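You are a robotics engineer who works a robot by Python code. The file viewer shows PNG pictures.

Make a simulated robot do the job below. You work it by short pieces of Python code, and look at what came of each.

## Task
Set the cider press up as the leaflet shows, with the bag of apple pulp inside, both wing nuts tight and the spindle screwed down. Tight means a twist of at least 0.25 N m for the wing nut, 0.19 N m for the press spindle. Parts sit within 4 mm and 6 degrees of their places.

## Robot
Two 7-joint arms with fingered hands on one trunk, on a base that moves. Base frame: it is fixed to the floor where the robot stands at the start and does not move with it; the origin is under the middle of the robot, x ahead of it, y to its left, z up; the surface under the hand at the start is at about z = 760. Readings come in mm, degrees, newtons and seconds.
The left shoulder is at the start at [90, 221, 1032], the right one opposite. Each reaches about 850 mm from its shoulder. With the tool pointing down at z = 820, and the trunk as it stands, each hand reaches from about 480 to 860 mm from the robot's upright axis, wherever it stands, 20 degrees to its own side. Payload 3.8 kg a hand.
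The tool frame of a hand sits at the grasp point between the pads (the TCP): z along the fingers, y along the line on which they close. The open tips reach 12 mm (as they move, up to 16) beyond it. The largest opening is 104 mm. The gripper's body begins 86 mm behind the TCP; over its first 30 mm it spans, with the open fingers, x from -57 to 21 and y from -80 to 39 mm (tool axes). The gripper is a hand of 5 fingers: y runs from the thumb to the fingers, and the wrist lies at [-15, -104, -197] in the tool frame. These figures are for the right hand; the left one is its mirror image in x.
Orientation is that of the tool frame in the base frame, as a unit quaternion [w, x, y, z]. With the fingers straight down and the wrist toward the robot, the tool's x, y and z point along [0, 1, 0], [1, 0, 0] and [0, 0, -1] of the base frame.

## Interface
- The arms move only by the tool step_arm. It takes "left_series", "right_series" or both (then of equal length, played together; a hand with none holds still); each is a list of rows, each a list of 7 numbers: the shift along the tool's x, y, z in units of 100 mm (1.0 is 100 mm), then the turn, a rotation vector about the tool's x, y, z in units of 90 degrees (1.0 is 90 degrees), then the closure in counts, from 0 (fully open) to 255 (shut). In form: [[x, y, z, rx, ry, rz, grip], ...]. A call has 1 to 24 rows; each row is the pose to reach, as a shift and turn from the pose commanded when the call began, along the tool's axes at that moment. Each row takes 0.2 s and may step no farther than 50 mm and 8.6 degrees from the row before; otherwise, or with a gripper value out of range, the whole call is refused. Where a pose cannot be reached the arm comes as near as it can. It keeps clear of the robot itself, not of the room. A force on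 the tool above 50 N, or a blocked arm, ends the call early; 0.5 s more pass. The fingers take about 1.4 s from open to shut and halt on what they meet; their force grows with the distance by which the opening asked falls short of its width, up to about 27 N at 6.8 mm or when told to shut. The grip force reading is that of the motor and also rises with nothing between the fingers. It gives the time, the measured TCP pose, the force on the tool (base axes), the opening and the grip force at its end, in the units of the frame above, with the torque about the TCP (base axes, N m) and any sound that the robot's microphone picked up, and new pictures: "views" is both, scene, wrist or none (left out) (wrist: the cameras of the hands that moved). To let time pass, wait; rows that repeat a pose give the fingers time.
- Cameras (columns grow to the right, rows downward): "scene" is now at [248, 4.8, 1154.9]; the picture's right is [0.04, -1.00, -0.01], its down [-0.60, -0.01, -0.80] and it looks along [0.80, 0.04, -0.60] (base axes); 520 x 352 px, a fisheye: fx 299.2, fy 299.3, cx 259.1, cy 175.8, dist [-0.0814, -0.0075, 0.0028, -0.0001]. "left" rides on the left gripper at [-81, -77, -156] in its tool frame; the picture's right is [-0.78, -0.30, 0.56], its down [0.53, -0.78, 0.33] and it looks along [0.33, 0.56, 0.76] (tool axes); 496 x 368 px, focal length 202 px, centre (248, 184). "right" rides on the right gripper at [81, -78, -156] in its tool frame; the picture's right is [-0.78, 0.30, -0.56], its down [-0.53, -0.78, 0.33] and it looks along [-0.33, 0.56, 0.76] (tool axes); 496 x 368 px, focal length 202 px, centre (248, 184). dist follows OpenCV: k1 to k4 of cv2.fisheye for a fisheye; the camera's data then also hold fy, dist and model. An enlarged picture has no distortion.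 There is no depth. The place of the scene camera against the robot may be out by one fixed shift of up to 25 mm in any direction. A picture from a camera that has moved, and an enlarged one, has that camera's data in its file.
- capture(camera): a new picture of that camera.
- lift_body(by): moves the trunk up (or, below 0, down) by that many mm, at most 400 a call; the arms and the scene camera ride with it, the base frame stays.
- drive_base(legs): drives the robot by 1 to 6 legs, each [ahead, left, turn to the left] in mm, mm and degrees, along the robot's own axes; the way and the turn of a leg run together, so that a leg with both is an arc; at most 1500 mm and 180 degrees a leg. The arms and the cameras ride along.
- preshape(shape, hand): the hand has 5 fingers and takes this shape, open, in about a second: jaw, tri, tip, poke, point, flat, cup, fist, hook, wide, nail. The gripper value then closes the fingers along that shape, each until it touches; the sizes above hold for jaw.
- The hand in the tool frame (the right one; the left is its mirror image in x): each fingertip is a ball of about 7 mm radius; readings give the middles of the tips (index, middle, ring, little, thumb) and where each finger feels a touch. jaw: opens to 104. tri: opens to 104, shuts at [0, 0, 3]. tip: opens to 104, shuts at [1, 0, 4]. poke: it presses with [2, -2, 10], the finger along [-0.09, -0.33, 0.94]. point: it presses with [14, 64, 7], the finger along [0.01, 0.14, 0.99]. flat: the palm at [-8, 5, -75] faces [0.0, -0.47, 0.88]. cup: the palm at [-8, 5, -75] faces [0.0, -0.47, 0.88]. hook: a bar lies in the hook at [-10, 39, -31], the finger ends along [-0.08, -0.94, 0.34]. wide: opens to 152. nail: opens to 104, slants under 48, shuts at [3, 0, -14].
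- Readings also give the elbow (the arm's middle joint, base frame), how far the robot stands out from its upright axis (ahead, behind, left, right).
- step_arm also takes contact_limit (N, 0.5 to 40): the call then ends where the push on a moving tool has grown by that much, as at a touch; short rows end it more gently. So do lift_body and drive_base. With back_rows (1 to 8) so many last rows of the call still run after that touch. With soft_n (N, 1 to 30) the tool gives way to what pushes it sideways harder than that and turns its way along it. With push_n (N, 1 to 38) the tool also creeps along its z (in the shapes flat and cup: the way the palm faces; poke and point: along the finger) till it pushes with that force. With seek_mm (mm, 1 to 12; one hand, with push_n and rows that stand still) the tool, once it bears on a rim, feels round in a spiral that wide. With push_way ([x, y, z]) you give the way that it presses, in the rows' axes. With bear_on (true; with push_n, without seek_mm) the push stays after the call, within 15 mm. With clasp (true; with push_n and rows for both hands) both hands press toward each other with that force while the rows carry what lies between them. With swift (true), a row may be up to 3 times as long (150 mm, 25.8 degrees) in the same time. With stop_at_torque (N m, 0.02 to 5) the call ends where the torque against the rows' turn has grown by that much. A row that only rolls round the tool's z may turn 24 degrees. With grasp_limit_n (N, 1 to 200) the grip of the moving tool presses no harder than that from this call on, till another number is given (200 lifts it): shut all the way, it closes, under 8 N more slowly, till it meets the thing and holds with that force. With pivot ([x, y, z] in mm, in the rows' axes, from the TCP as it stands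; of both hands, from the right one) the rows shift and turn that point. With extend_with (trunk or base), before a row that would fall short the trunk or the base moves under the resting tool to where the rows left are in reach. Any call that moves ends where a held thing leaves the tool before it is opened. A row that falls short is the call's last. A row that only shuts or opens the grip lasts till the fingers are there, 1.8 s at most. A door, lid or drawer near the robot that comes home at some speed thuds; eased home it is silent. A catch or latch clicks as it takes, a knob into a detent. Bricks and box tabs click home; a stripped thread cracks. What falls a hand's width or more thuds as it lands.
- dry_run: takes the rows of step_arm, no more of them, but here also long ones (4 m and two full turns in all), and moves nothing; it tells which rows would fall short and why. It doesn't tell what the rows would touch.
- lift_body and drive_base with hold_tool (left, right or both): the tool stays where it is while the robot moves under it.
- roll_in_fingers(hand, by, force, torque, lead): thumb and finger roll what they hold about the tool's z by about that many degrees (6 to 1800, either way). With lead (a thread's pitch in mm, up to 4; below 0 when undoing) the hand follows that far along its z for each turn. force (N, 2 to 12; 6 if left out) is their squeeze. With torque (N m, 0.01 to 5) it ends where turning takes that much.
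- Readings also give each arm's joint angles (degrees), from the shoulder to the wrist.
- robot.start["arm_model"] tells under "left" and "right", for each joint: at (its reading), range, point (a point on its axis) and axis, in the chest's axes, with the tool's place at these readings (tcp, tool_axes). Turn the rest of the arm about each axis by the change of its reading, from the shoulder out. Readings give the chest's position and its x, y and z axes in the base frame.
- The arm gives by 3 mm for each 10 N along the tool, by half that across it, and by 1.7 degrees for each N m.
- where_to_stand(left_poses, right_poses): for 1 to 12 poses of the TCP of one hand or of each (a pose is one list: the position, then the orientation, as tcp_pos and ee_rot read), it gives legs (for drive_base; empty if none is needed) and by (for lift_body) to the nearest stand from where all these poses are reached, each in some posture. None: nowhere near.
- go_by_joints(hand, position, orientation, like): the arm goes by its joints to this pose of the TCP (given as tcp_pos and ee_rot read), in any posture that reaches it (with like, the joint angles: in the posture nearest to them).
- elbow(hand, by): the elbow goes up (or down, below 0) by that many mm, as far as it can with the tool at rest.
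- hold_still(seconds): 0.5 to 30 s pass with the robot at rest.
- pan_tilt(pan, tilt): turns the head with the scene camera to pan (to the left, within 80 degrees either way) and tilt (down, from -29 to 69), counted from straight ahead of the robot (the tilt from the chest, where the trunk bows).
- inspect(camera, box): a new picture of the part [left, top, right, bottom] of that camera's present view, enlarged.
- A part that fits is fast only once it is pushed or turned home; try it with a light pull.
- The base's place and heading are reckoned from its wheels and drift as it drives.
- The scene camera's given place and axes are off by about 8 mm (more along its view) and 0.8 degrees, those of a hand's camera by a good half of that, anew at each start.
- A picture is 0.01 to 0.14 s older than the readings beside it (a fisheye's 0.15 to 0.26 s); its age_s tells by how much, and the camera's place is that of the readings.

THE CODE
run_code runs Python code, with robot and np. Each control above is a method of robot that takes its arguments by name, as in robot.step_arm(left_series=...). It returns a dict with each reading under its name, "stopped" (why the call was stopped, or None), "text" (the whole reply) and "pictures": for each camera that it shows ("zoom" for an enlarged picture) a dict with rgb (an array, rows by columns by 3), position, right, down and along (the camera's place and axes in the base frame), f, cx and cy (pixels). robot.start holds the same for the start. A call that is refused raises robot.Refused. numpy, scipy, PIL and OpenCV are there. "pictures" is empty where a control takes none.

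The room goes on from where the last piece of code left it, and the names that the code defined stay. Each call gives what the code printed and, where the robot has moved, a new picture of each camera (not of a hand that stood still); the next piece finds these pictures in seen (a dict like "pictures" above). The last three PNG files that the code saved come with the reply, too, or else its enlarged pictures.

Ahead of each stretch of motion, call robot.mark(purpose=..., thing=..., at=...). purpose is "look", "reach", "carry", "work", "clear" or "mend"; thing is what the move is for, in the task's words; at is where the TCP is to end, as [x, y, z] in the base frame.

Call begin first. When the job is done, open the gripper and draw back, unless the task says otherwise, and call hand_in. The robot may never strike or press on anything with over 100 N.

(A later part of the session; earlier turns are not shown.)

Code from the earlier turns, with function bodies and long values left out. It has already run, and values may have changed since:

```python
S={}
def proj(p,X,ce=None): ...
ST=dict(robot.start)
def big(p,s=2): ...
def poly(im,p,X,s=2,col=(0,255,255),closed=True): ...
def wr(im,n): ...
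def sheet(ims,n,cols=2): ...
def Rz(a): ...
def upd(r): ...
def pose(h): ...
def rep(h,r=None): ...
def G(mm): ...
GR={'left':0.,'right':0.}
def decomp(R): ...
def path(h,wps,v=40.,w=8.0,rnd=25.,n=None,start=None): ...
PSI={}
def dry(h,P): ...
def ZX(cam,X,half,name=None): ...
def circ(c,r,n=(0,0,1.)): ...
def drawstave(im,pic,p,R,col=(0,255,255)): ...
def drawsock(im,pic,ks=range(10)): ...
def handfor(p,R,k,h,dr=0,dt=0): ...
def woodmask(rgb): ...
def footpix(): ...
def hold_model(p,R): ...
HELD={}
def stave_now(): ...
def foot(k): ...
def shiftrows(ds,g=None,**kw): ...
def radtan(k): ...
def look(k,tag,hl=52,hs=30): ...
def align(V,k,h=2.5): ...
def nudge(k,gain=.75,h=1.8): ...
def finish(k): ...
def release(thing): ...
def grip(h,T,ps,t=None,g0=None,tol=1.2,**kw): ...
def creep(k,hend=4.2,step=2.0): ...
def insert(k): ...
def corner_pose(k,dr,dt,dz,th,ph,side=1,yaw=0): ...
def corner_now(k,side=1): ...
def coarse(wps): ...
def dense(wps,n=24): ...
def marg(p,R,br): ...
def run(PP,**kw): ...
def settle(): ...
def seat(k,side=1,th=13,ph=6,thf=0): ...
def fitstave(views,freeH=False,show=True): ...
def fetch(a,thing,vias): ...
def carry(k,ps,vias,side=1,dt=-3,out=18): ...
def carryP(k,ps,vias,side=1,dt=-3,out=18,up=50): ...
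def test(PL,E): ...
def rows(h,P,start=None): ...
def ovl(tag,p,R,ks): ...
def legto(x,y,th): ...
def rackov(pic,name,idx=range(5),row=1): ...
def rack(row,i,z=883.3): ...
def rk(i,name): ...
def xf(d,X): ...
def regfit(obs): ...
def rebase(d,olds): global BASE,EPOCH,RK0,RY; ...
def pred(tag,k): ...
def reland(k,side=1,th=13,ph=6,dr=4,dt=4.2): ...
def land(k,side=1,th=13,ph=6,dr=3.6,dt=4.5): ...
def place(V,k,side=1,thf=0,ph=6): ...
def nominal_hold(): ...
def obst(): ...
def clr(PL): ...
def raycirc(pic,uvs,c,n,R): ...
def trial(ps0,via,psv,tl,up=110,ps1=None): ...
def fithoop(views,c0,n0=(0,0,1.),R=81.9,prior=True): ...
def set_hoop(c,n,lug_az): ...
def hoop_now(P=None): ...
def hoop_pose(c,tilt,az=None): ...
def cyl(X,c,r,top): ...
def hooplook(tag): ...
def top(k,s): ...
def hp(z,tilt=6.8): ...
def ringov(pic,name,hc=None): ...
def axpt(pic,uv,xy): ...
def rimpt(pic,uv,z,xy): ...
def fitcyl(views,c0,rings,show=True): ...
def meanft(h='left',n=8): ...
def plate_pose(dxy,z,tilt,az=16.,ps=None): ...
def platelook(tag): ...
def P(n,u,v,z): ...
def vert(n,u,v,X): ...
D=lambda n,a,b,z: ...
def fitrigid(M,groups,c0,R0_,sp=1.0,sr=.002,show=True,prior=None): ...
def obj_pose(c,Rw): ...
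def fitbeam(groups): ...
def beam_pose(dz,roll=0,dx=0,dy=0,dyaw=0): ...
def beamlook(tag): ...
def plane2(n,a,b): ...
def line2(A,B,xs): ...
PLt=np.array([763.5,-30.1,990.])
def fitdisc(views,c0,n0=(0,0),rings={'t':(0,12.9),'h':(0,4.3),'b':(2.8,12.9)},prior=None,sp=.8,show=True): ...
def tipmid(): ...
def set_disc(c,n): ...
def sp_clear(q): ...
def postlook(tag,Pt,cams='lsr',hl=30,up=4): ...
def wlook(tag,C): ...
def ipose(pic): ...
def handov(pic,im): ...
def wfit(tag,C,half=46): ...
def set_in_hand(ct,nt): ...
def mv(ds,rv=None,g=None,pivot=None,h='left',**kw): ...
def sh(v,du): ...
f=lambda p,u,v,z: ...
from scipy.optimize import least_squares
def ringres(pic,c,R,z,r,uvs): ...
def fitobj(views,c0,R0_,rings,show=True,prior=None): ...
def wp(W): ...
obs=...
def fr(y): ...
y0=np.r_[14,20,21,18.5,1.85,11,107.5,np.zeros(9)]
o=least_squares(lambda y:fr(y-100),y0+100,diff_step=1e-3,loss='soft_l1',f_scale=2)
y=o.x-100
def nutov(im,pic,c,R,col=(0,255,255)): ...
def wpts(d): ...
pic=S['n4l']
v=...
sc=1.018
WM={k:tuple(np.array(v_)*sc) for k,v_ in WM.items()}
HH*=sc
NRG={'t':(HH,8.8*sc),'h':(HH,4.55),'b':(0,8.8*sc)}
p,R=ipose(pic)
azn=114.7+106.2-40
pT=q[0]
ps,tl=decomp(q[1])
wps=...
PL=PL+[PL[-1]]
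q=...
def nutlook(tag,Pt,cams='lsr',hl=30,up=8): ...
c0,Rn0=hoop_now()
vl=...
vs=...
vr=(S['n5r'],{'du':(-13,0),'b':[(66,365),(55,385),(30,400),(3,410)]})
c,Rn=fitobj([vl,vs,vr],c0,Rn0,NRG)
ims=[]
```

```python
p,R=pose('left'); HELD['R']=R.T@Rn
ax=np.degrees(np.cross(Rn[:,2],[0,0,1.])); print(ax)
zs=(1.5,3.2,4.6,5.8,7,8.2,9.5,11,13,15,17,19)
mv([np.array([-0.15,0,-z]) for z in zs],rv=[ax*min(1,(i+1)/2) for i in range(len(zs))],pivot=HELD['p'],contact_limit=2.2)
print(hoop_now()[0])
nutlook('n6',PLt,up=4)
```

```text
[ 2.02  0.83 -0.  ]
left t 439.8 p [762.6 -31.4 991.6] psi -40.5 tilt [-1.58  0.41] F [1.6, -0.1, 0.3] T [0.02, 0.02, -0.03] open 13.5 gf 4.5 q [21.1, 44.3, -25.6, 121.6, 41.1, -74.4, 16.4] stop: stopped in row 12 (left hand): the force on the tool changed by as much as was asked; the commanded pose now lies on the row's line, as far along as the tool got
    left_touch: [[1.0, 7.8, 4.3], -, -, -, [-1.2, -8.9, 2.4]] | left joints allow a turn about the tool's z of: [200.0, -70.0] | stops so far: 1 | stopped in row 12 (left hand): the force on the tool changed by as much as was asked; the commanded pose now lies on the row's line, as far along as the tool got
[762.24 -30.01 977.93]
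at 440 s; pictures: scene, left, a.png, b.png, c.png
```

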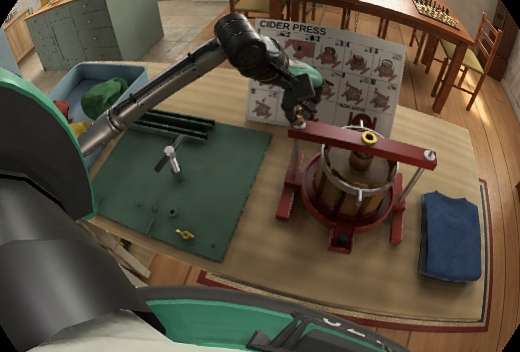

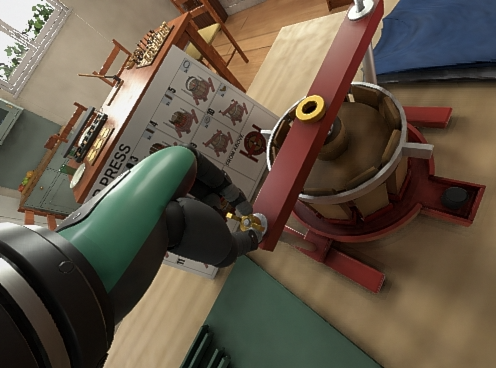

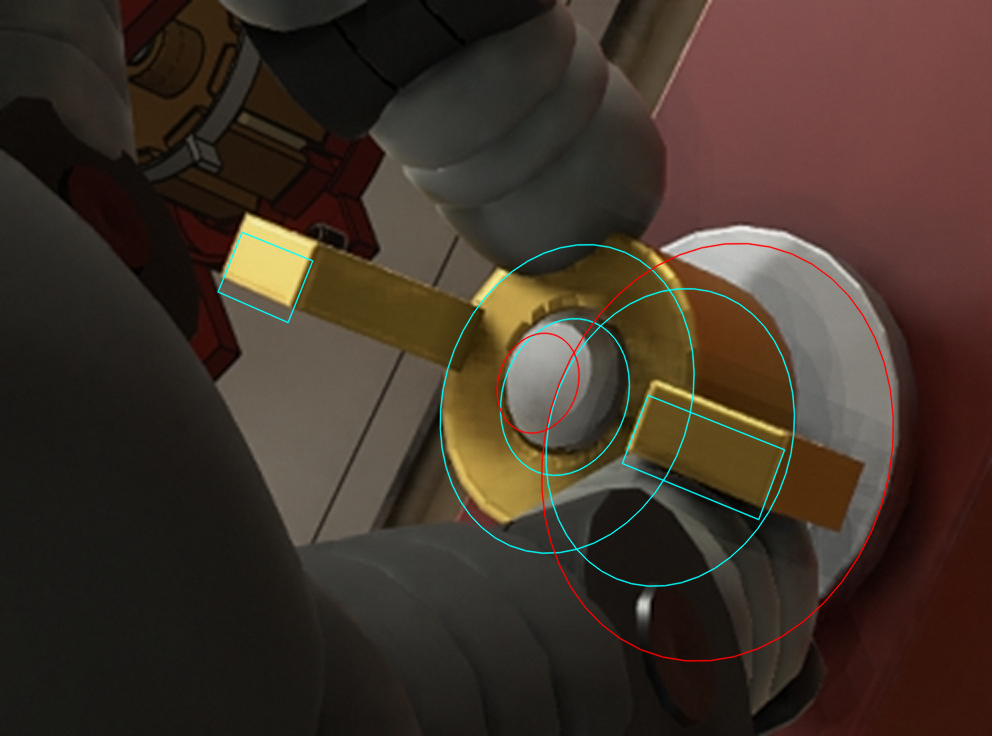

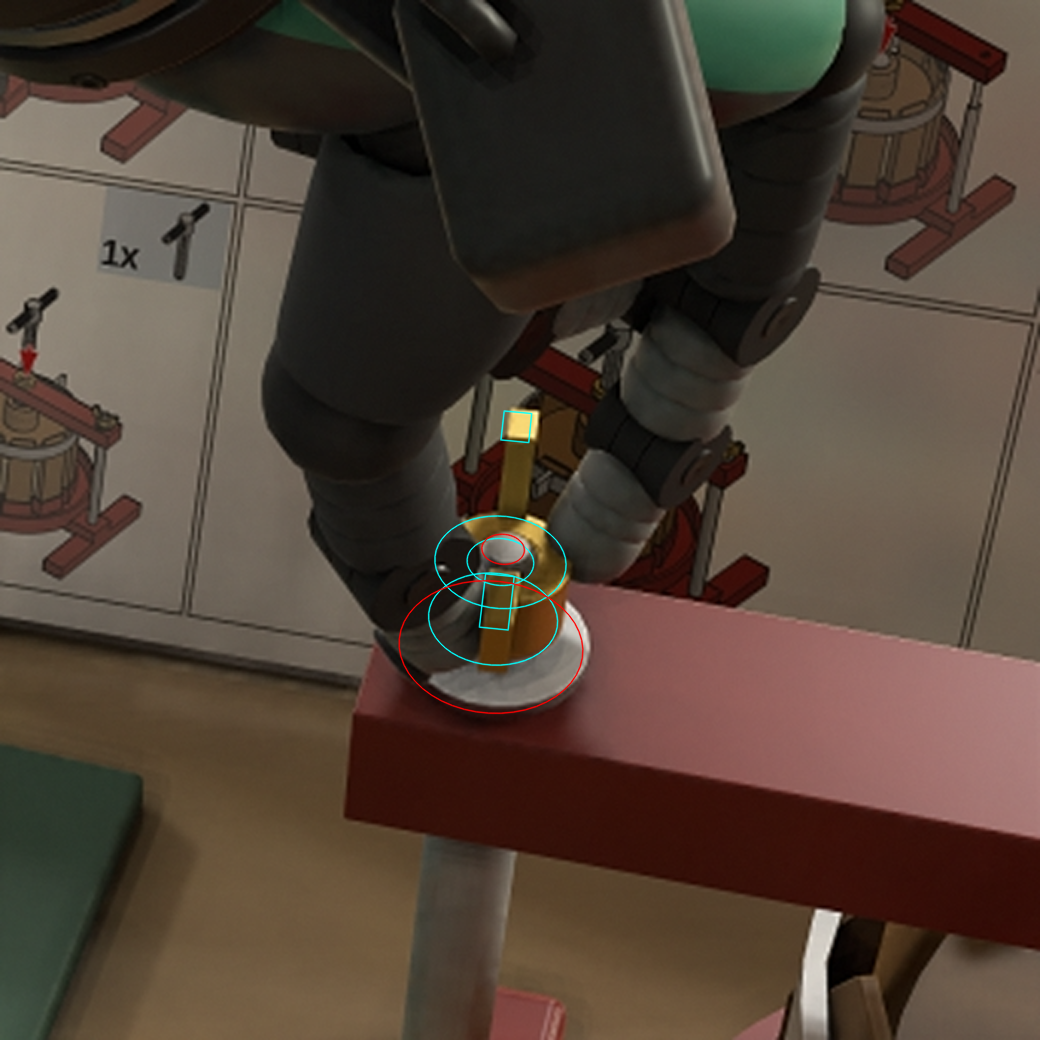

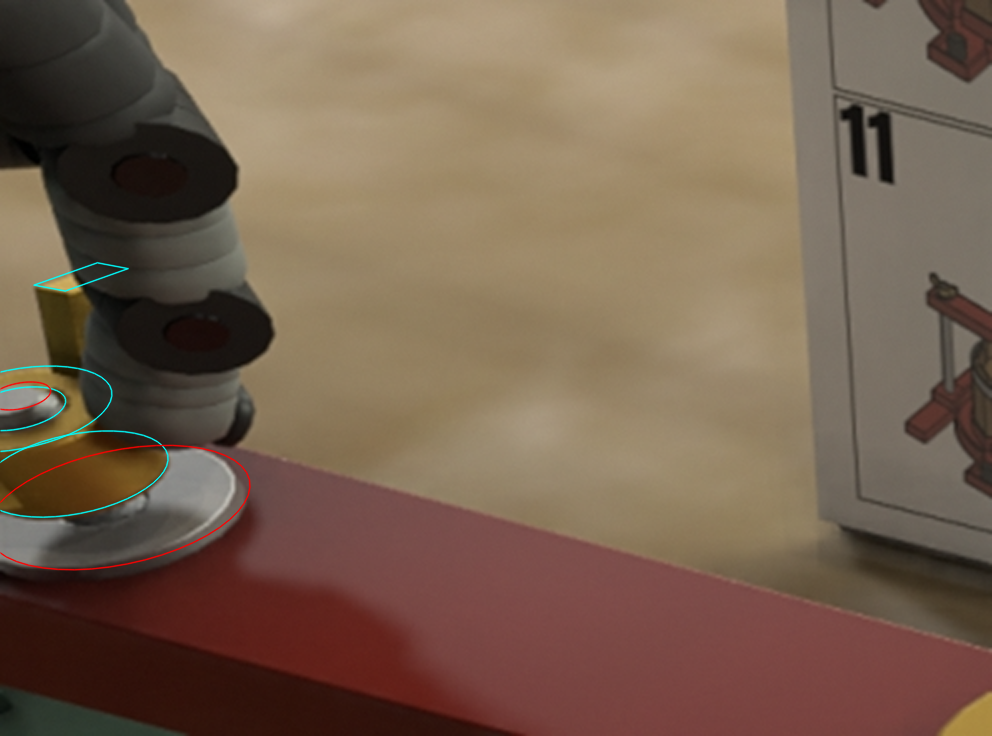

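```python
robot.mark(purpose='work',thing='wing nut',at=[763,-30,986])
p,R=pose('left'); ax=np.degrees(np.cross(-R[:,2],[0,0,1.])); print(ax)
mv([np.zeros(3)]*5,rv=[ax*.5,ax,ax,ax,ax],pivot=[0.5,-0.7,3.5],push_n=2.5)
S['n7r']=ZX('right',PLt+[0,0,-6],22); S['n7s']=ZX('scene',PLt+[0,0,-6],20); S['n7l']=ZX('left',PLt+[0,0,-4],28)
def twist(total,step,h='left',g=None,pivot=None,tail=0,**kw):
    n=int(np.ceil(abs(total)/step)); g=GR[h] if g is None else g
    rws=[[0,0,0,0,0,float(total*(i+1)/n/90),float(g)] for i in range(n)]; rws+=[rws[-1]]*tail
    if pivot is not None: kw['pivot']=[float(a) for a in pivot]
    r=upd(robot.step_arm(**{h+'_series':rws},**kw)); GR[h]=g; rep(h,r); return r
try:
    r=twist(180,12,pivot=[0.5,-0.7,0],push_n=2.5,stop_at_torque=0.15)
except robot.Refused as e: print('refused',e)
print(ST['left_fingertips'])
S['n8r']=ZX('right',PLt+[0,0,-6],22); S['n8s']=ZX('scene',PLt+[0,0,-6],20); S['n8l']=ZX('left',PLt+[0,0,-4],28)
sheet([big(S['n7l']),big(S['n8l']),big(S['n7r']),big(S['n8r'])],'a.png'); sheet([big(S['n7s'])[300:800,250:750],big(S['n8s'])[300:800,250:750]],'b.png')
```

```text
[ 0.71  1.46 -0.  ]
left t 441.3 p [761.3 -31.6 989.6] psi -40.7 tilt [-0.1  -0.05] F [0.5, 0.2, 2.3] T [0.0, -0.04, -0.06] open 15.0 gf 10.1 q [22.3, 43.8, -26.2, 120.5, 42.0, -75.9, 16.0] stop: None
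    left_mean force: [1.5, -0.38, 2.0] | left_touch: [[1.4, 8.2, 2.5], -, -, -, [-1.2, -10.5, 1.5]] | right_mean force: [0.04, 0.09, -0.09] | left joints allow a turn about the tool's z of: [200.0, -90.0] | stops so far: 1
left t 444.9 p [763.1 -25.9 988.7] psi 139.9 tilt [-0.35  0.21] F [5.4, 4.6, 1.1] T [0.0, 0.02, 0.05] open 14.0 gf 10.3 q [83.4, 24.6, -92.7, 68.7, 98.4, -116.5, -158.2] stop: None
    left_touch: [[-2.3, 6.0, 3.0], -, -, -, [0.4, -10.7, 2.8]] | left joints allow a turn about the tool's z of: [20.0, -310.0] | stops so far: 1
[[-2.4, 11.0, 3.2], [8.1, -1.2, -58.8], [25.8, -3.8, -64.9], [37.0, -6.3, -70.1], [-3.0, -14.8, 3.0]]
at 445 s; pictures: scene, left, a.png, b.png
```

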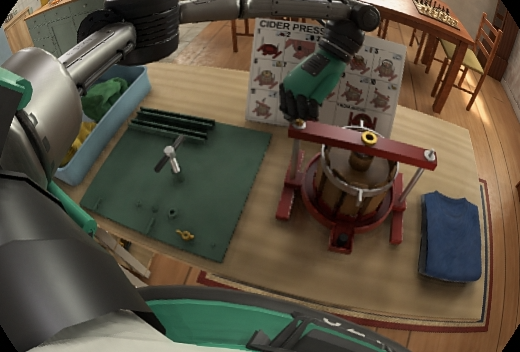

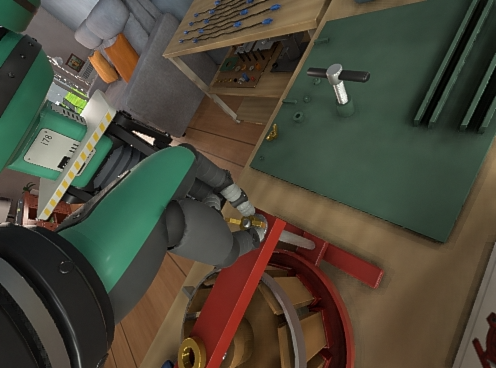

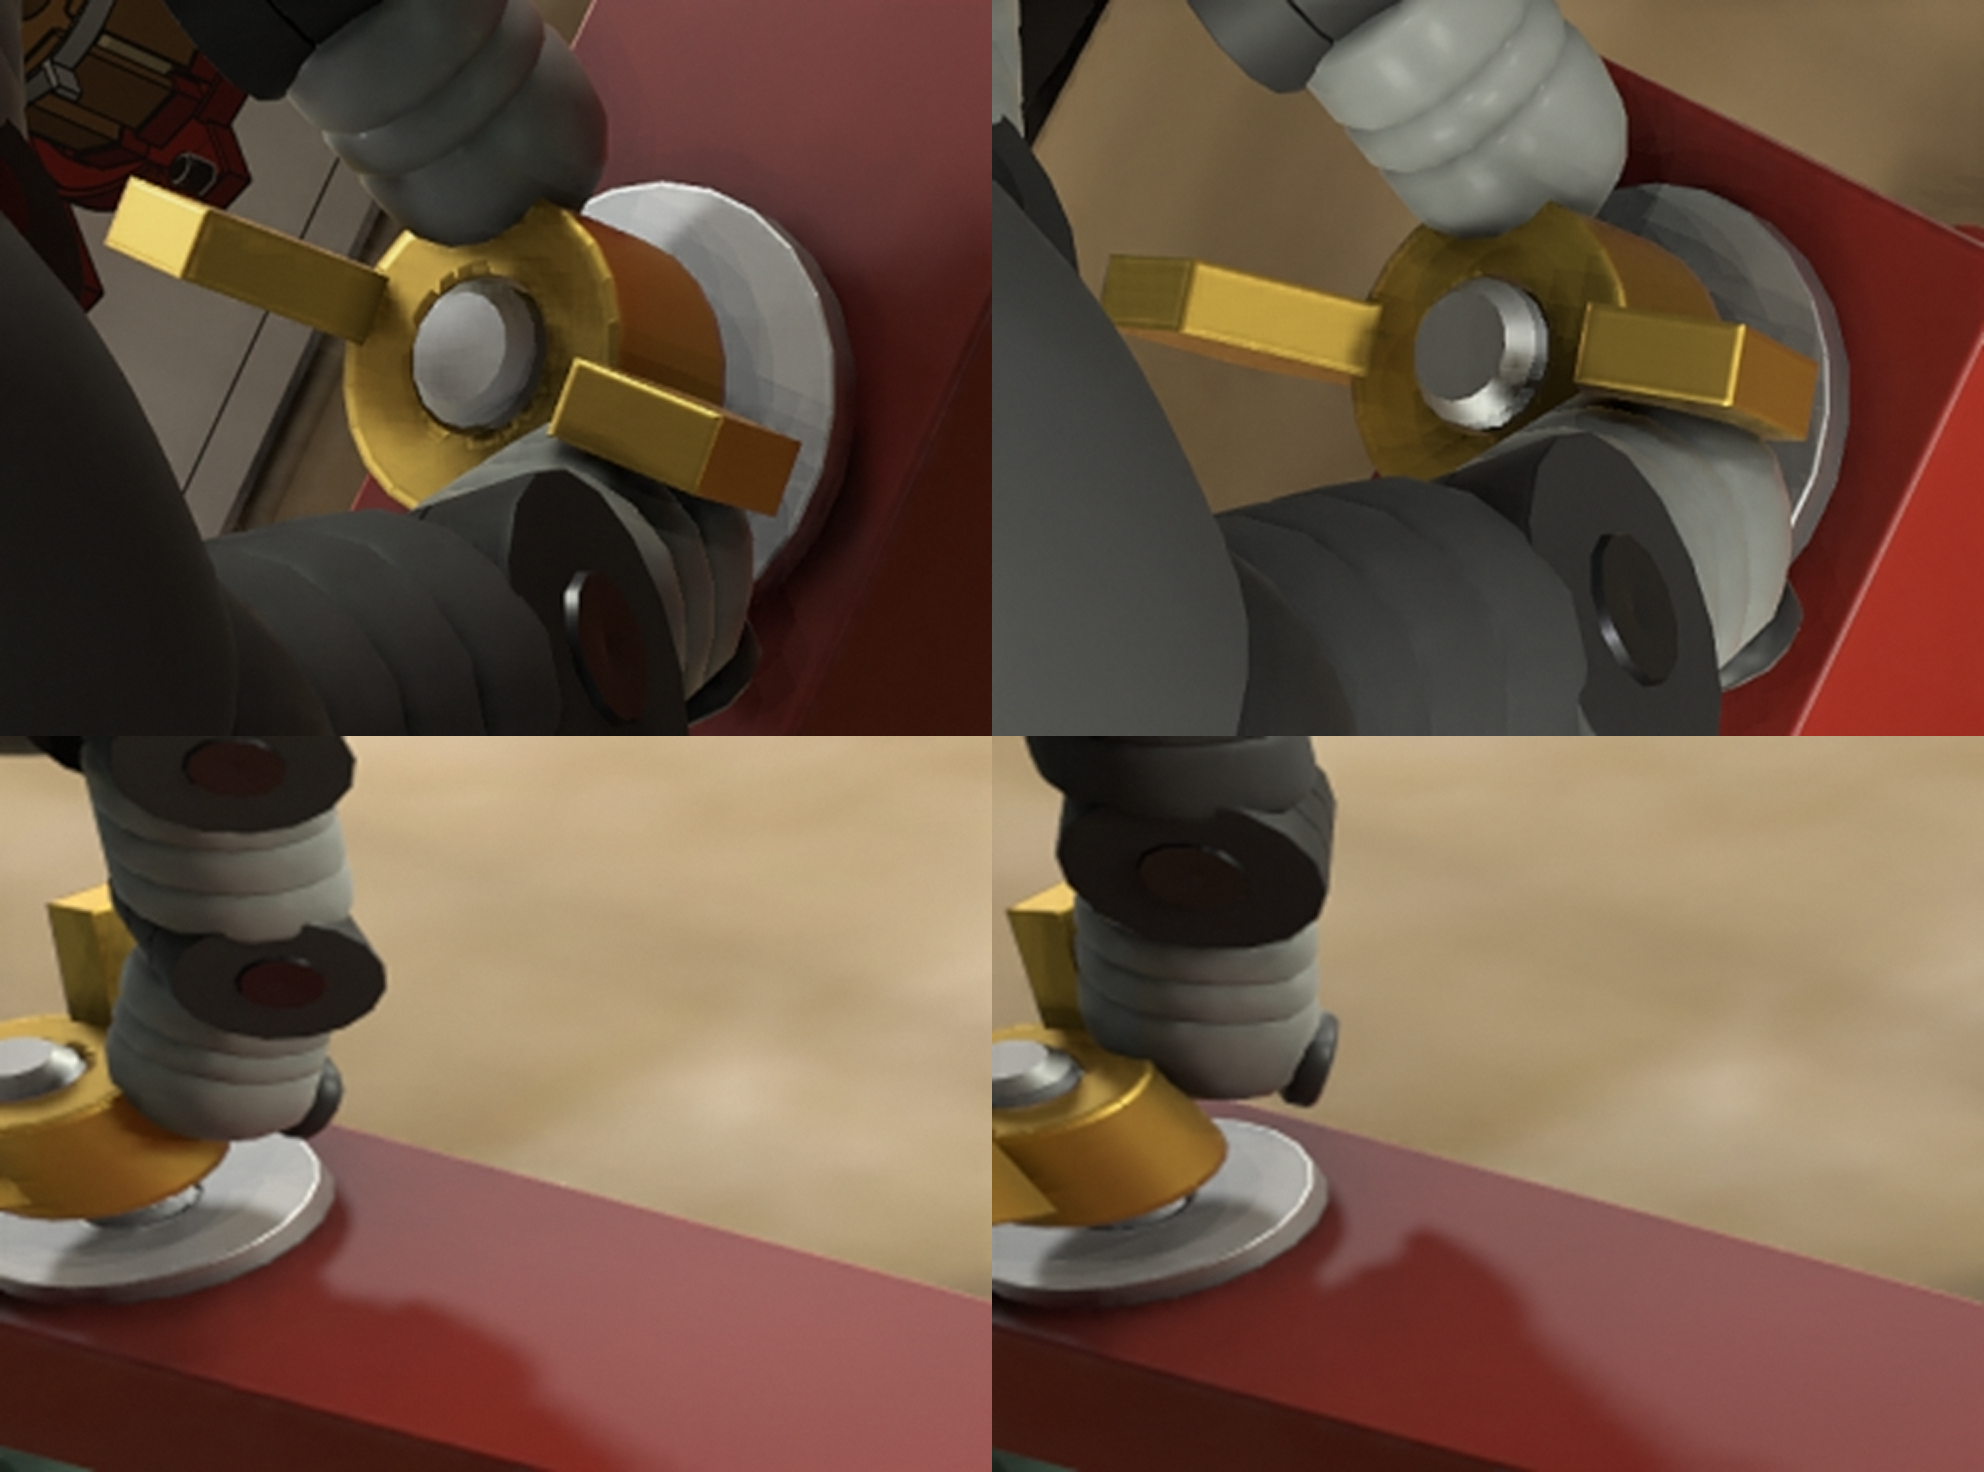

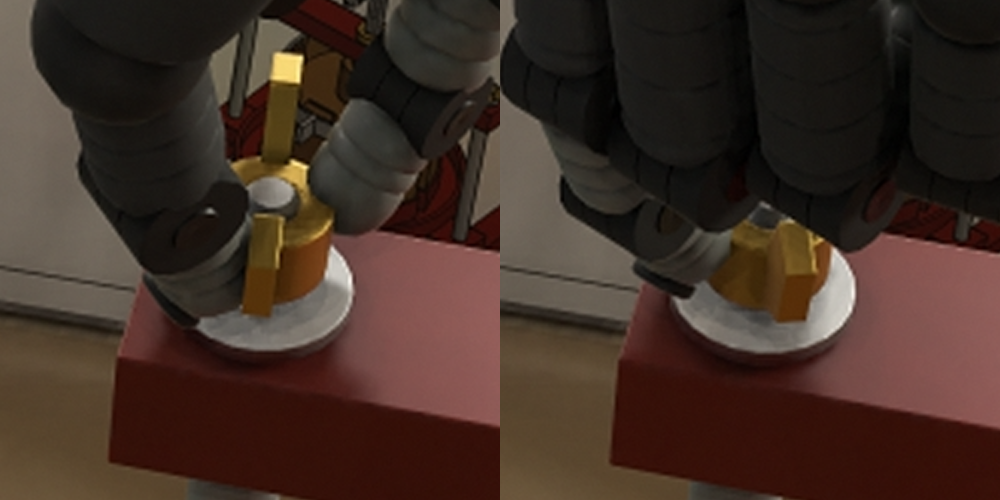

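```python
v7=(S['n7l'],{'t':[(545,202),(585,230),(615,280),(622,340),(343,370),(352,435),(385,490),(415,510),(380,262)],'b':[(690,260),(718,315),(726,380)],
 'pts':wpts({'fo+':(132,177),'fo-':(104,243),'fi-':(183,278),'fi+':(208,211),'no+':(724,417),'no-':(697,487),'ni+':(577,358),'ni-':(550,433)})})
c7,R7=fitobj([v7],PLt-[0,0,12],Rz(-175),NRG)
o=992
v8=(S['n8l'],{'t':[(1555-o,203),(1595-o,228),(1620-o,270),(1352-o,380),(1358-o,435),(1380-o,475),(1385-o,270),(1415-o,230)],'b':[(1690-o,262),(1715-o,310)],
 'pts':wpts({'fo+':(1110-o,256),'fi-':(1182-o,332),'fi+':(1195-o,260),'no+':(1745-o,326),'no-':(1733-o,404),'ni+':(1588-o,304),'ni-':(1577-o,383)})})
c8,R8=fitobj([v8],PLt-[0,0,12],Rz(18),NRG)
w7=fitdisc([(S['n7l'],{'t':[(590,203),(660,183),(730,198),(790,245),(820,295),(835,370),(830,450),(805,520),(765,572)]})],PLt-[0,0,18.7],prior=lambda c,n:[(c[0]-c7[0])*5,(c[1]-c7[1])*5,n[0]*300,n[1]*300])
w8=fitdisc([(S['n8l'],{'t':[(1615-o,197),(1680-o,186),(1750-o,215),(1800-o,280),(1826-o,350),(1830-o,420),(1818-o,480),(1795-o,525)]})],PLt-[0,0,18.7],prior=lambda c,n:[(c[0]-c8[0])*5,(c[1]-c8[1])*5,n[0]*300,n[1]*300])
print('gaps',c7[2]-w7[0][2],c8[2]-w8[0][2])
```

```text
c [763.44 -30.57 977.31] n [-0.  0.  1.] tilt 0.1 az -175.9 rms 1.94
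c [764.54 -29.3  976.86] n [ 0. -0.  1.] tilt 0.2 az 16.9 rms 1.85
centre [763.44 -30.57 972.04] n [0. 0. 1.] tilt 0.0 rms 0.33
centre [764.53 -29.32 972.54] n [-0. -0.  1.] tilt 0.0 rms 0.78
gaps 5.274074698138634 4.322144365309214
at 445 s; pictures: none, as the robot has not moved
```

```python
g=float(G(76)); piv=[0.5,-0.7,0]
rws=[[0,0,0,0,0,0,g],[0,0,-0.035,0,0,0,g]]+[[0,0,-0.035,0,0,-180*(i+1)/9/90,g] for i in range(9)]
r=upd(robot.step_arm(left_series=rws,pivot=piv)); GR['left']=g; rep('left',r); PSI['left']=-40.7
print(ST['left_fingertips'])
pic=ZX('left',PLt+[12,-12,0],52); S['n9l']=pic; im=big(pic); handov(pic,im); nutov(im,pic,c8,R8); wr(im,'a.png')
S['n9s']=ZX('scene',PLt+[10,-10,5],40); wr(big(S['n9s']),'b.png')
```

```text
left t 450.0 p [762.4 -31.1 992.4] psi -40.0 tilt [ 0.15 -0.06] F [0.9, 1.0, -0.5] T [-0.01, 0.01, 0.0] open 75.0 gf 0.0 q [81.0, 65.3, -94.3, 120.6, 54.9, -50.1, 41.9] stop: None
    left joints allow a turn about the tool's z of: [200.0, -130.0] | stops so far: 1
[[0.3, 45.2, 4.4], [9.4, -3.3, -47.6], [24.9, -7.3, -55.9], [37.1, -7.6, -61.9], [-0.4, -46.2, 2.8]]
at 450 s; pictures: scene, left, a.png, b.png
```

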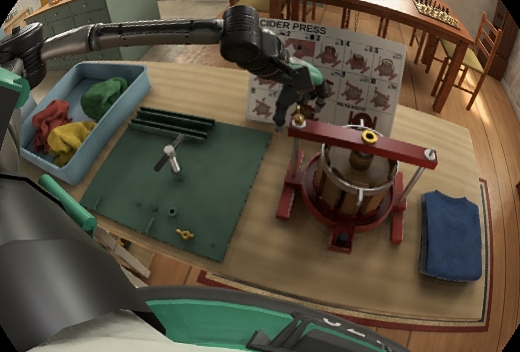

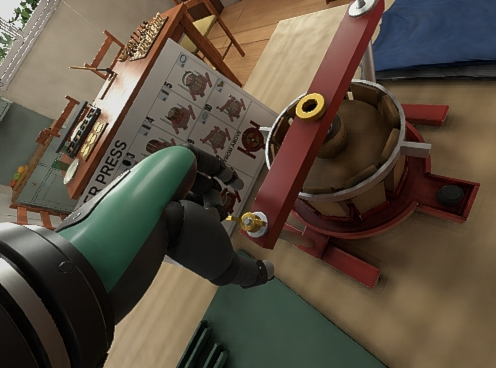

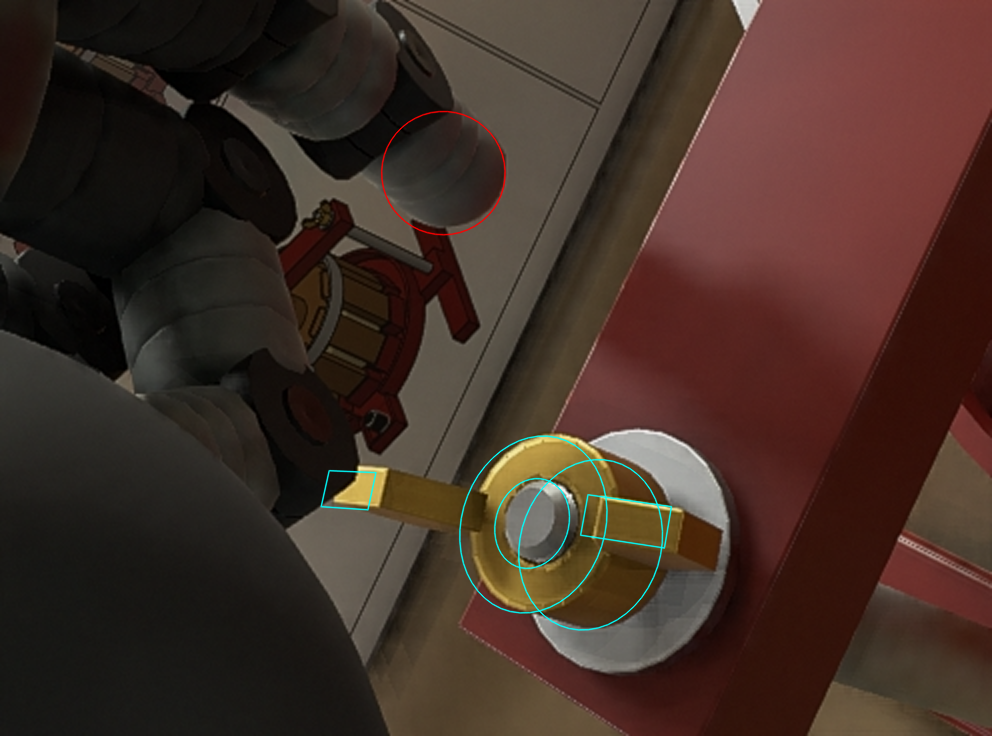

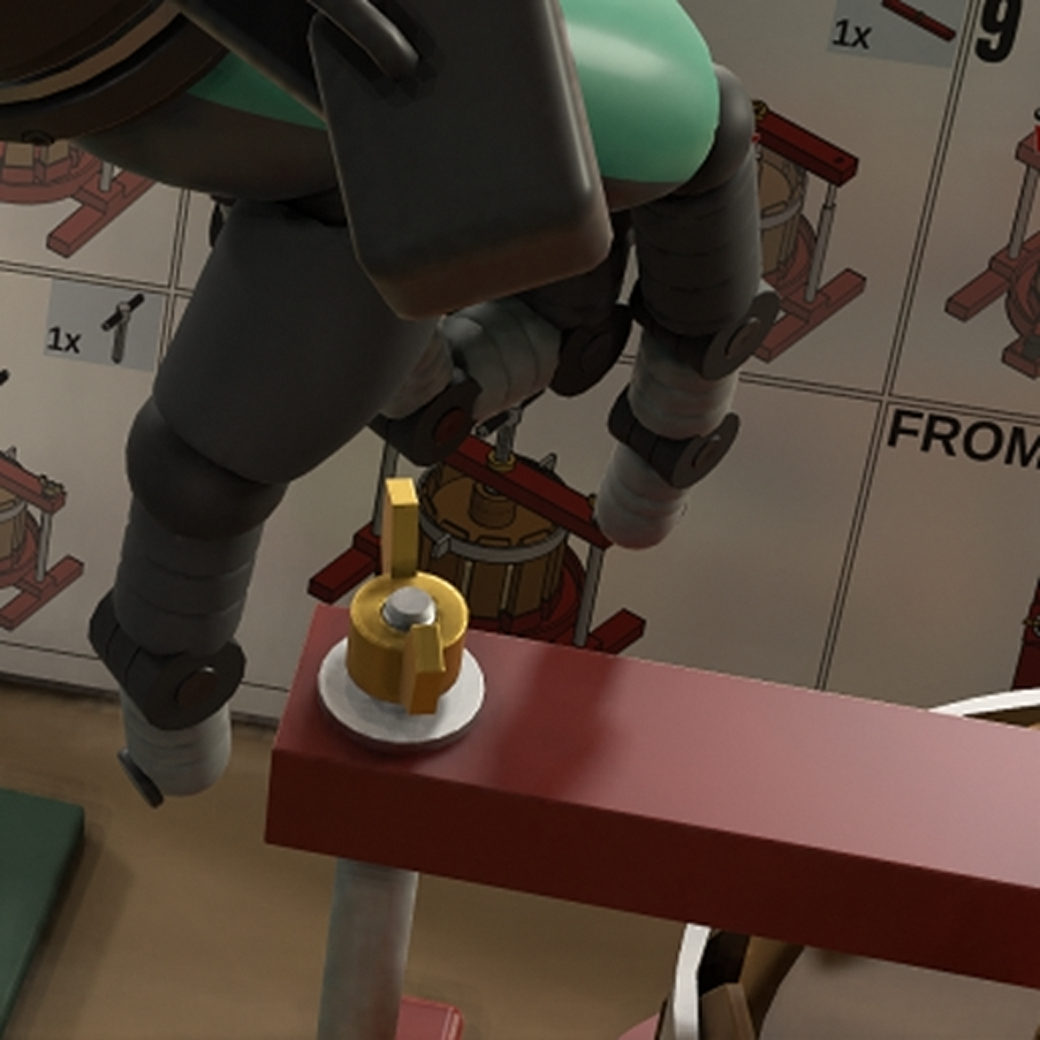

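```python
pic=S['n9l']
v=(pic,{'t':[(555,434),(595,452),(613,485),(470,545),(480,585),(510,608),(545,610),(580,588),(490,478),(520,445)],'b':[(655,485),(640,605),(610,624),(580,627)],
 'pts':wpts({'fi-':(381,507),'fi+':(388,469),'no+':(683,510),'no-':(679,552),'ni+':(601,496),'ni-':(596,538)})})
c,Rn=fitobj([v],c8,R8,NRG,prior=lambda c,R:R[:2,2]*300)
p,R=ipose(pic); print('nut in tool',R.T@(c-p))
ball=p+R@np.array(ST['left_fingertips'][0]); rel=ball-c; print('ball rel',rel,np.degrees(np.arctan2(rel[1],rel[0])))
a0=np.degrees(np.arctan2(rel[1],rel[0])); RS=17.5
def circ_rows(rel,items):
    return [np.array([r_*np.cos(np.radians(a)),r_*np.sin(np.radians(a)),z])-rel for a,r_,z in items]
items=[(a0-8,36,14),(a0-25,26,15),(a0-50,19.5,15)]+[(a0-50-30*i,RS,15-0.12*i) for i in range(1,18)]
print(items[-1])
ds=circ_rows(rel,items)
r=mv(ds)
REL=rel+ds[-1]; AEND=items[-1][0]
S['n10r']=ZX('right',PLt+[0,0,-6],22); S['n10s']=ZX('scene',PLt+[0,0,-6],20); S['n10l']=ZX('left',PLt+[0,0,-4],28)
wr(big(S['n10l']),'a.png'); wr(big(S['n10s']),'b.png'); wr(big(S['n10r']),'c.png')
```

```text
c [757.66 -29.72 986.78] n [ 0.91  0.02 -0.42] tilt 114.6 az -135.3 rms 50.66
nut in tool [-1.89 -3.6   4.65]
ball rel [ 38.77 -29.72   0.12] -37.47700957922973
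(np.float64(-597.4770095792297), 17.5, 12.96)
left t 454.5 p [ 711.9   12.8 1005.3] psi -40.5 tilt [0. 0.] F [-2.6, -1.1, 1.0] T [-0.06, -0.02, -0.1] open 74.7 gf 0.1 q [78.0, 78.8, -91.3, 133.5, 54.7, -50.5, 40.1] stop: None
    left_touch: [[3.6, 48.8, 9.2], -, -, -, -] | left joints allow a turn about the tool's z of: [210.0, -120.0] | stops so far: 1
at 455 s; pictures: scene, left, a.png, b.png, c.png
```

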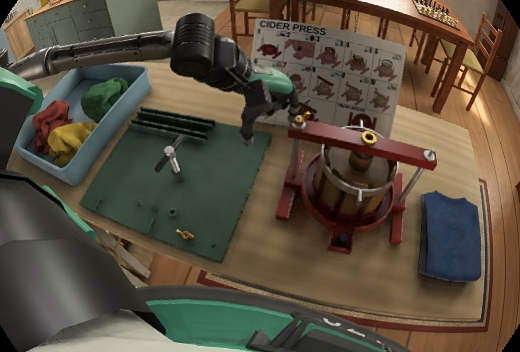

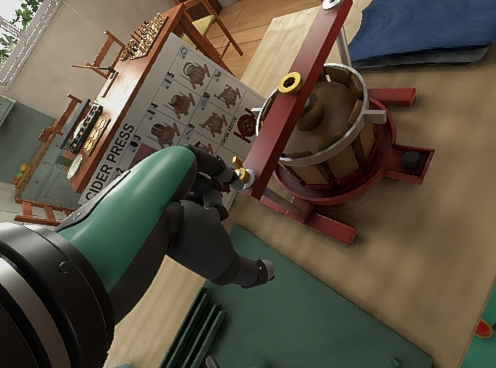

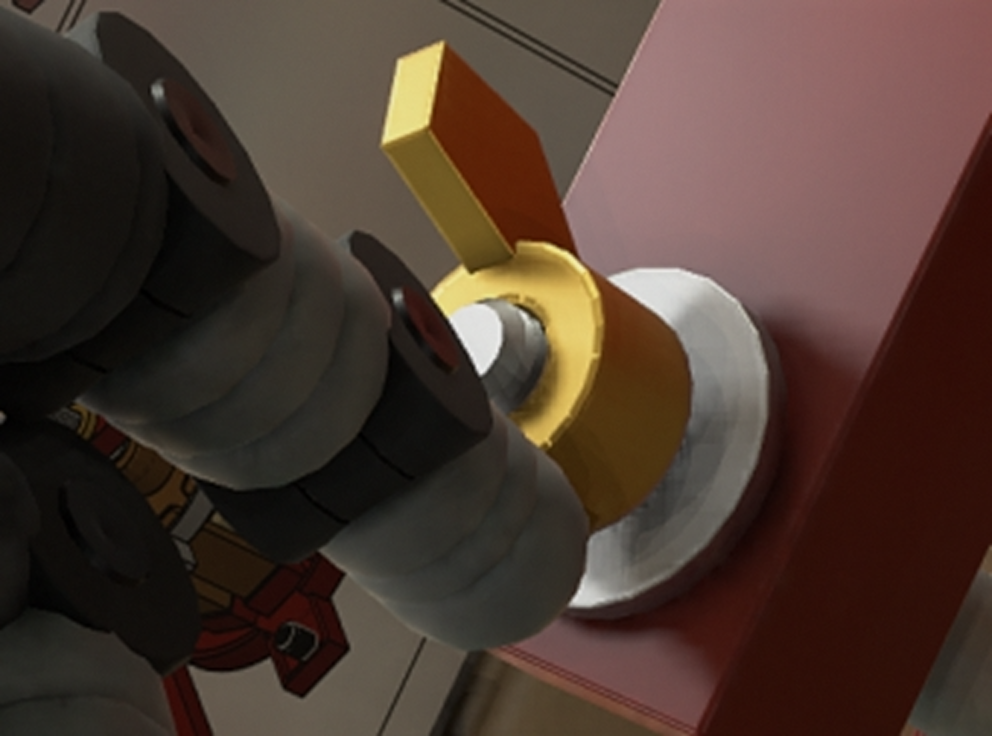

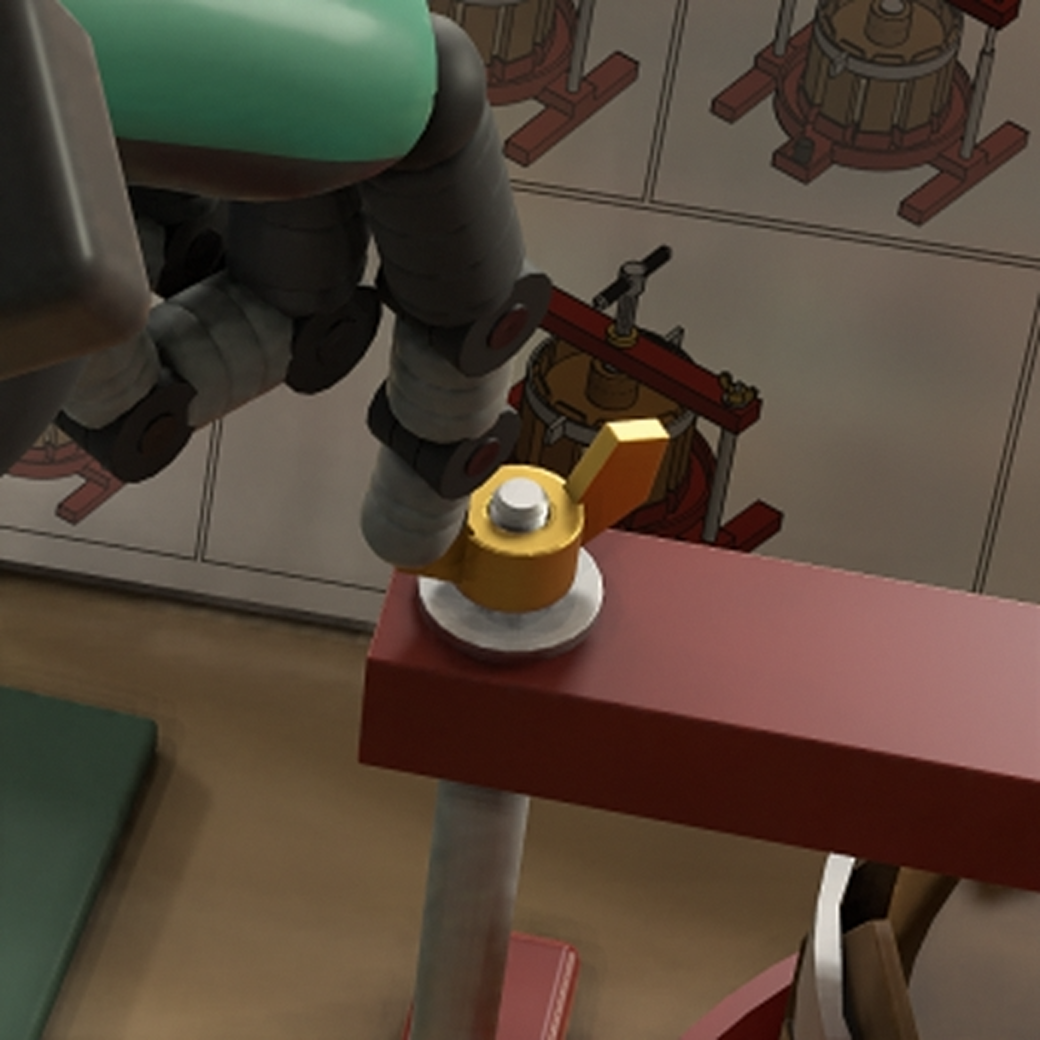

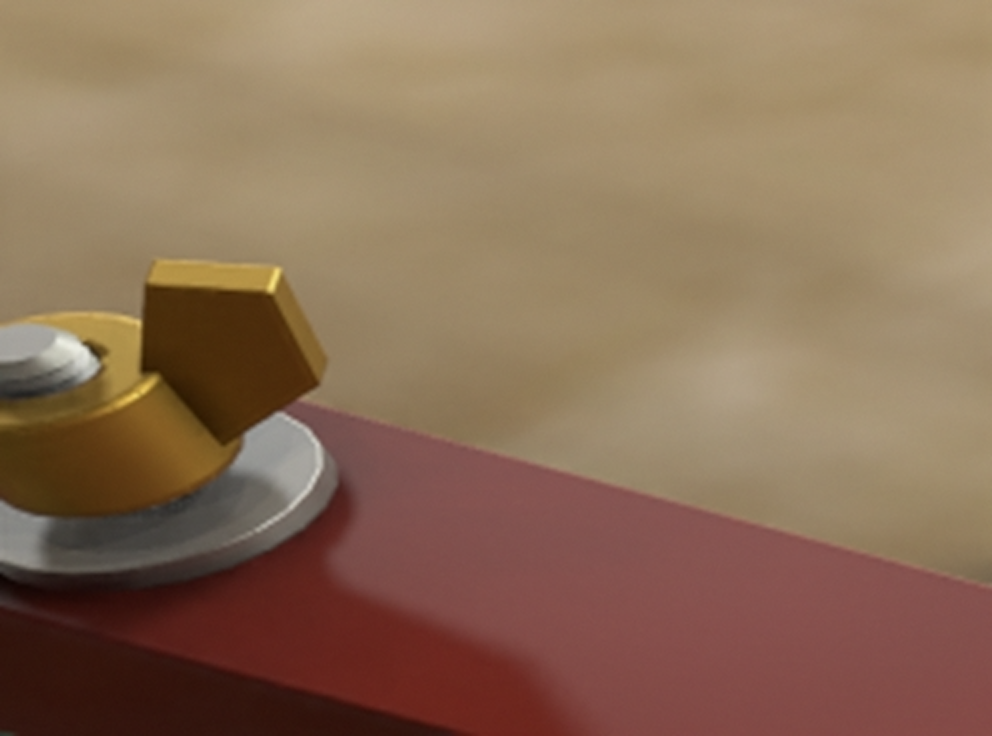

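```python
settle(); print(ST['left_mean force'],ST['left_fingertips'],ST['left_tcp_pos'])
pic=S['n10l']
v=(pic,{'t':[(530,241),(570,258),(597,295),(604,345),(590,395),(565,430),(545,449),(435,290),(460,266)],'b':[(685,355),(692,400),(675,455),(640,502),(595,532)],
 'pts':wpts({'no+':(398,57),'no-':(444,41),'ni-':(429,127),'ni+':(382,147)})})
vs=(S['n10s'],{'du':(4.5,-2),'t':[(520,464),(562,480),(582,515),(565,543),(525,555),(485,542),(482,482)],'b':[(520,612),(555,602),(485,600)],
 'pts':wpts({'no+':(658,419),'no-':(669,437),'ni-':(618,443),'ni+':(608,422)})})
up=lambda c,R:R[:2,2]*300
c,Rn=fitobj([v],PLt-[0,0,14],Rz(-60),NRG,prior=up)
cs,Rs=fitobj([vs],PLt-[0,0,14],Rz(-60),NRG,prior=lambda c,R:np.r_[R[:2,2]*300,(c[:2]-PLt[:2])*10])
w=fitdisc([(pic,{'t':[(620,273),(675,270),(725,292),(760,340),(772,410),(762,475),(730,535),(680,582),(620,606),(575,606)]})],PLt-[0,0,18.7],prior=lambda c_,n:[(c_[0]-c[0])*5,(c_[1]-c[1])*5,n[0]*300,n[1]*300])
print('gap',c[2]-w[0][2])
p,R=ipose(pic); ball=p+R@np.array(ST['left_fingertips'][0]); rel=ball-c; print('ball rel',rel,np.hypot(*rel[:2]),np.degrees(np.arctan2(rel[1],rel[0])),p)
```

```text
[-1.74, -1.73, 0.38] [[0.2, 44.5, 5.3], [9.4, -3.3, -47.6], [24.9, -7.3, -55.9], [37.1, -7.6, -61.9], [-0.4, -46.2, 2.8]] [712.1, 12.8, 1005.3]
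c [763.91 -30.29 975.76] n [-0. -0.  1.] tilt 0.1 az -58.4 rms 1.10
c [763.52 -30.06 975.77] n [0. 0. 1.] tilt 0.1 az -57.4 rms 2.73
centre [763.89 -30.3  971.77] n [-0.  0.  1.] tilt 0.1 rms 1.21
gap 3.992130714886457
ball rel [-18.01  14.23  23.89] 22.955905193719644 141.68901703589697 [ 711.92   12.65 1005.03]
at 455 s; pictures: scene
```

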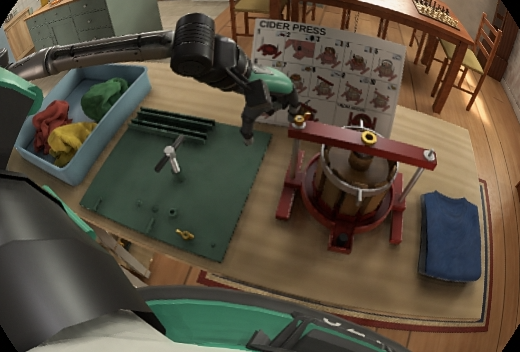

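```python
a0=160.
items=[(153,20.5,22.5),(a0,18.0,15.5)]+[(a0-36*i,RS+0.5,15.2-0.125*i) for i in range(1,21)]
ds=circ_rows(rel,items); print(np.round(ds[:4],1))
r=mv(ds,contact_limit=7)
def lookset(tag,Pt,half=28):
    S[tag+'l']=ZX('left',Pt+[0,0,-4],half); S[tag+'s']=ZX('scene',Pt+[0,0,-6],20); S[tag+'r']=ZX('right',Pt+[0,0,-6],22)
    wr(big(S[tag+'l']),'a.png'); wr(big(S[tag+'s']),'b.png'); wr(big(S[tag+'r']),'c.png')
REL=rel+ds[-1]; AEND=items[-1][0]
lookset('n11',PLt)
```

```text
[[-0.3 -4.9 -1.4]
 [ 1.1 -8.1 -8.4]
 [ 7.9  0.7 -8.8]
 [18.6  3.8 -8.9]]
left t 465.3 p [713.    3.3 994.7] psi -40.7 tilt [0. 0.] F [-0.6, -2.9, -0.7] T [0.0, -0.01, -0.11] open 71.8 gf 0.0 q [80.2, 76.2, -95.2, 132.2, 52.4, -49.9, 42.6] stop: None
    left_touch: [[5.1, 41.5, 4.0], -, -, -, -] | left joints allow a turn about the tool's z of: [210.0, -120.0] | stops so far: 1
at 465 s; pictures: scene, left, a.png, b.png, c.png
```

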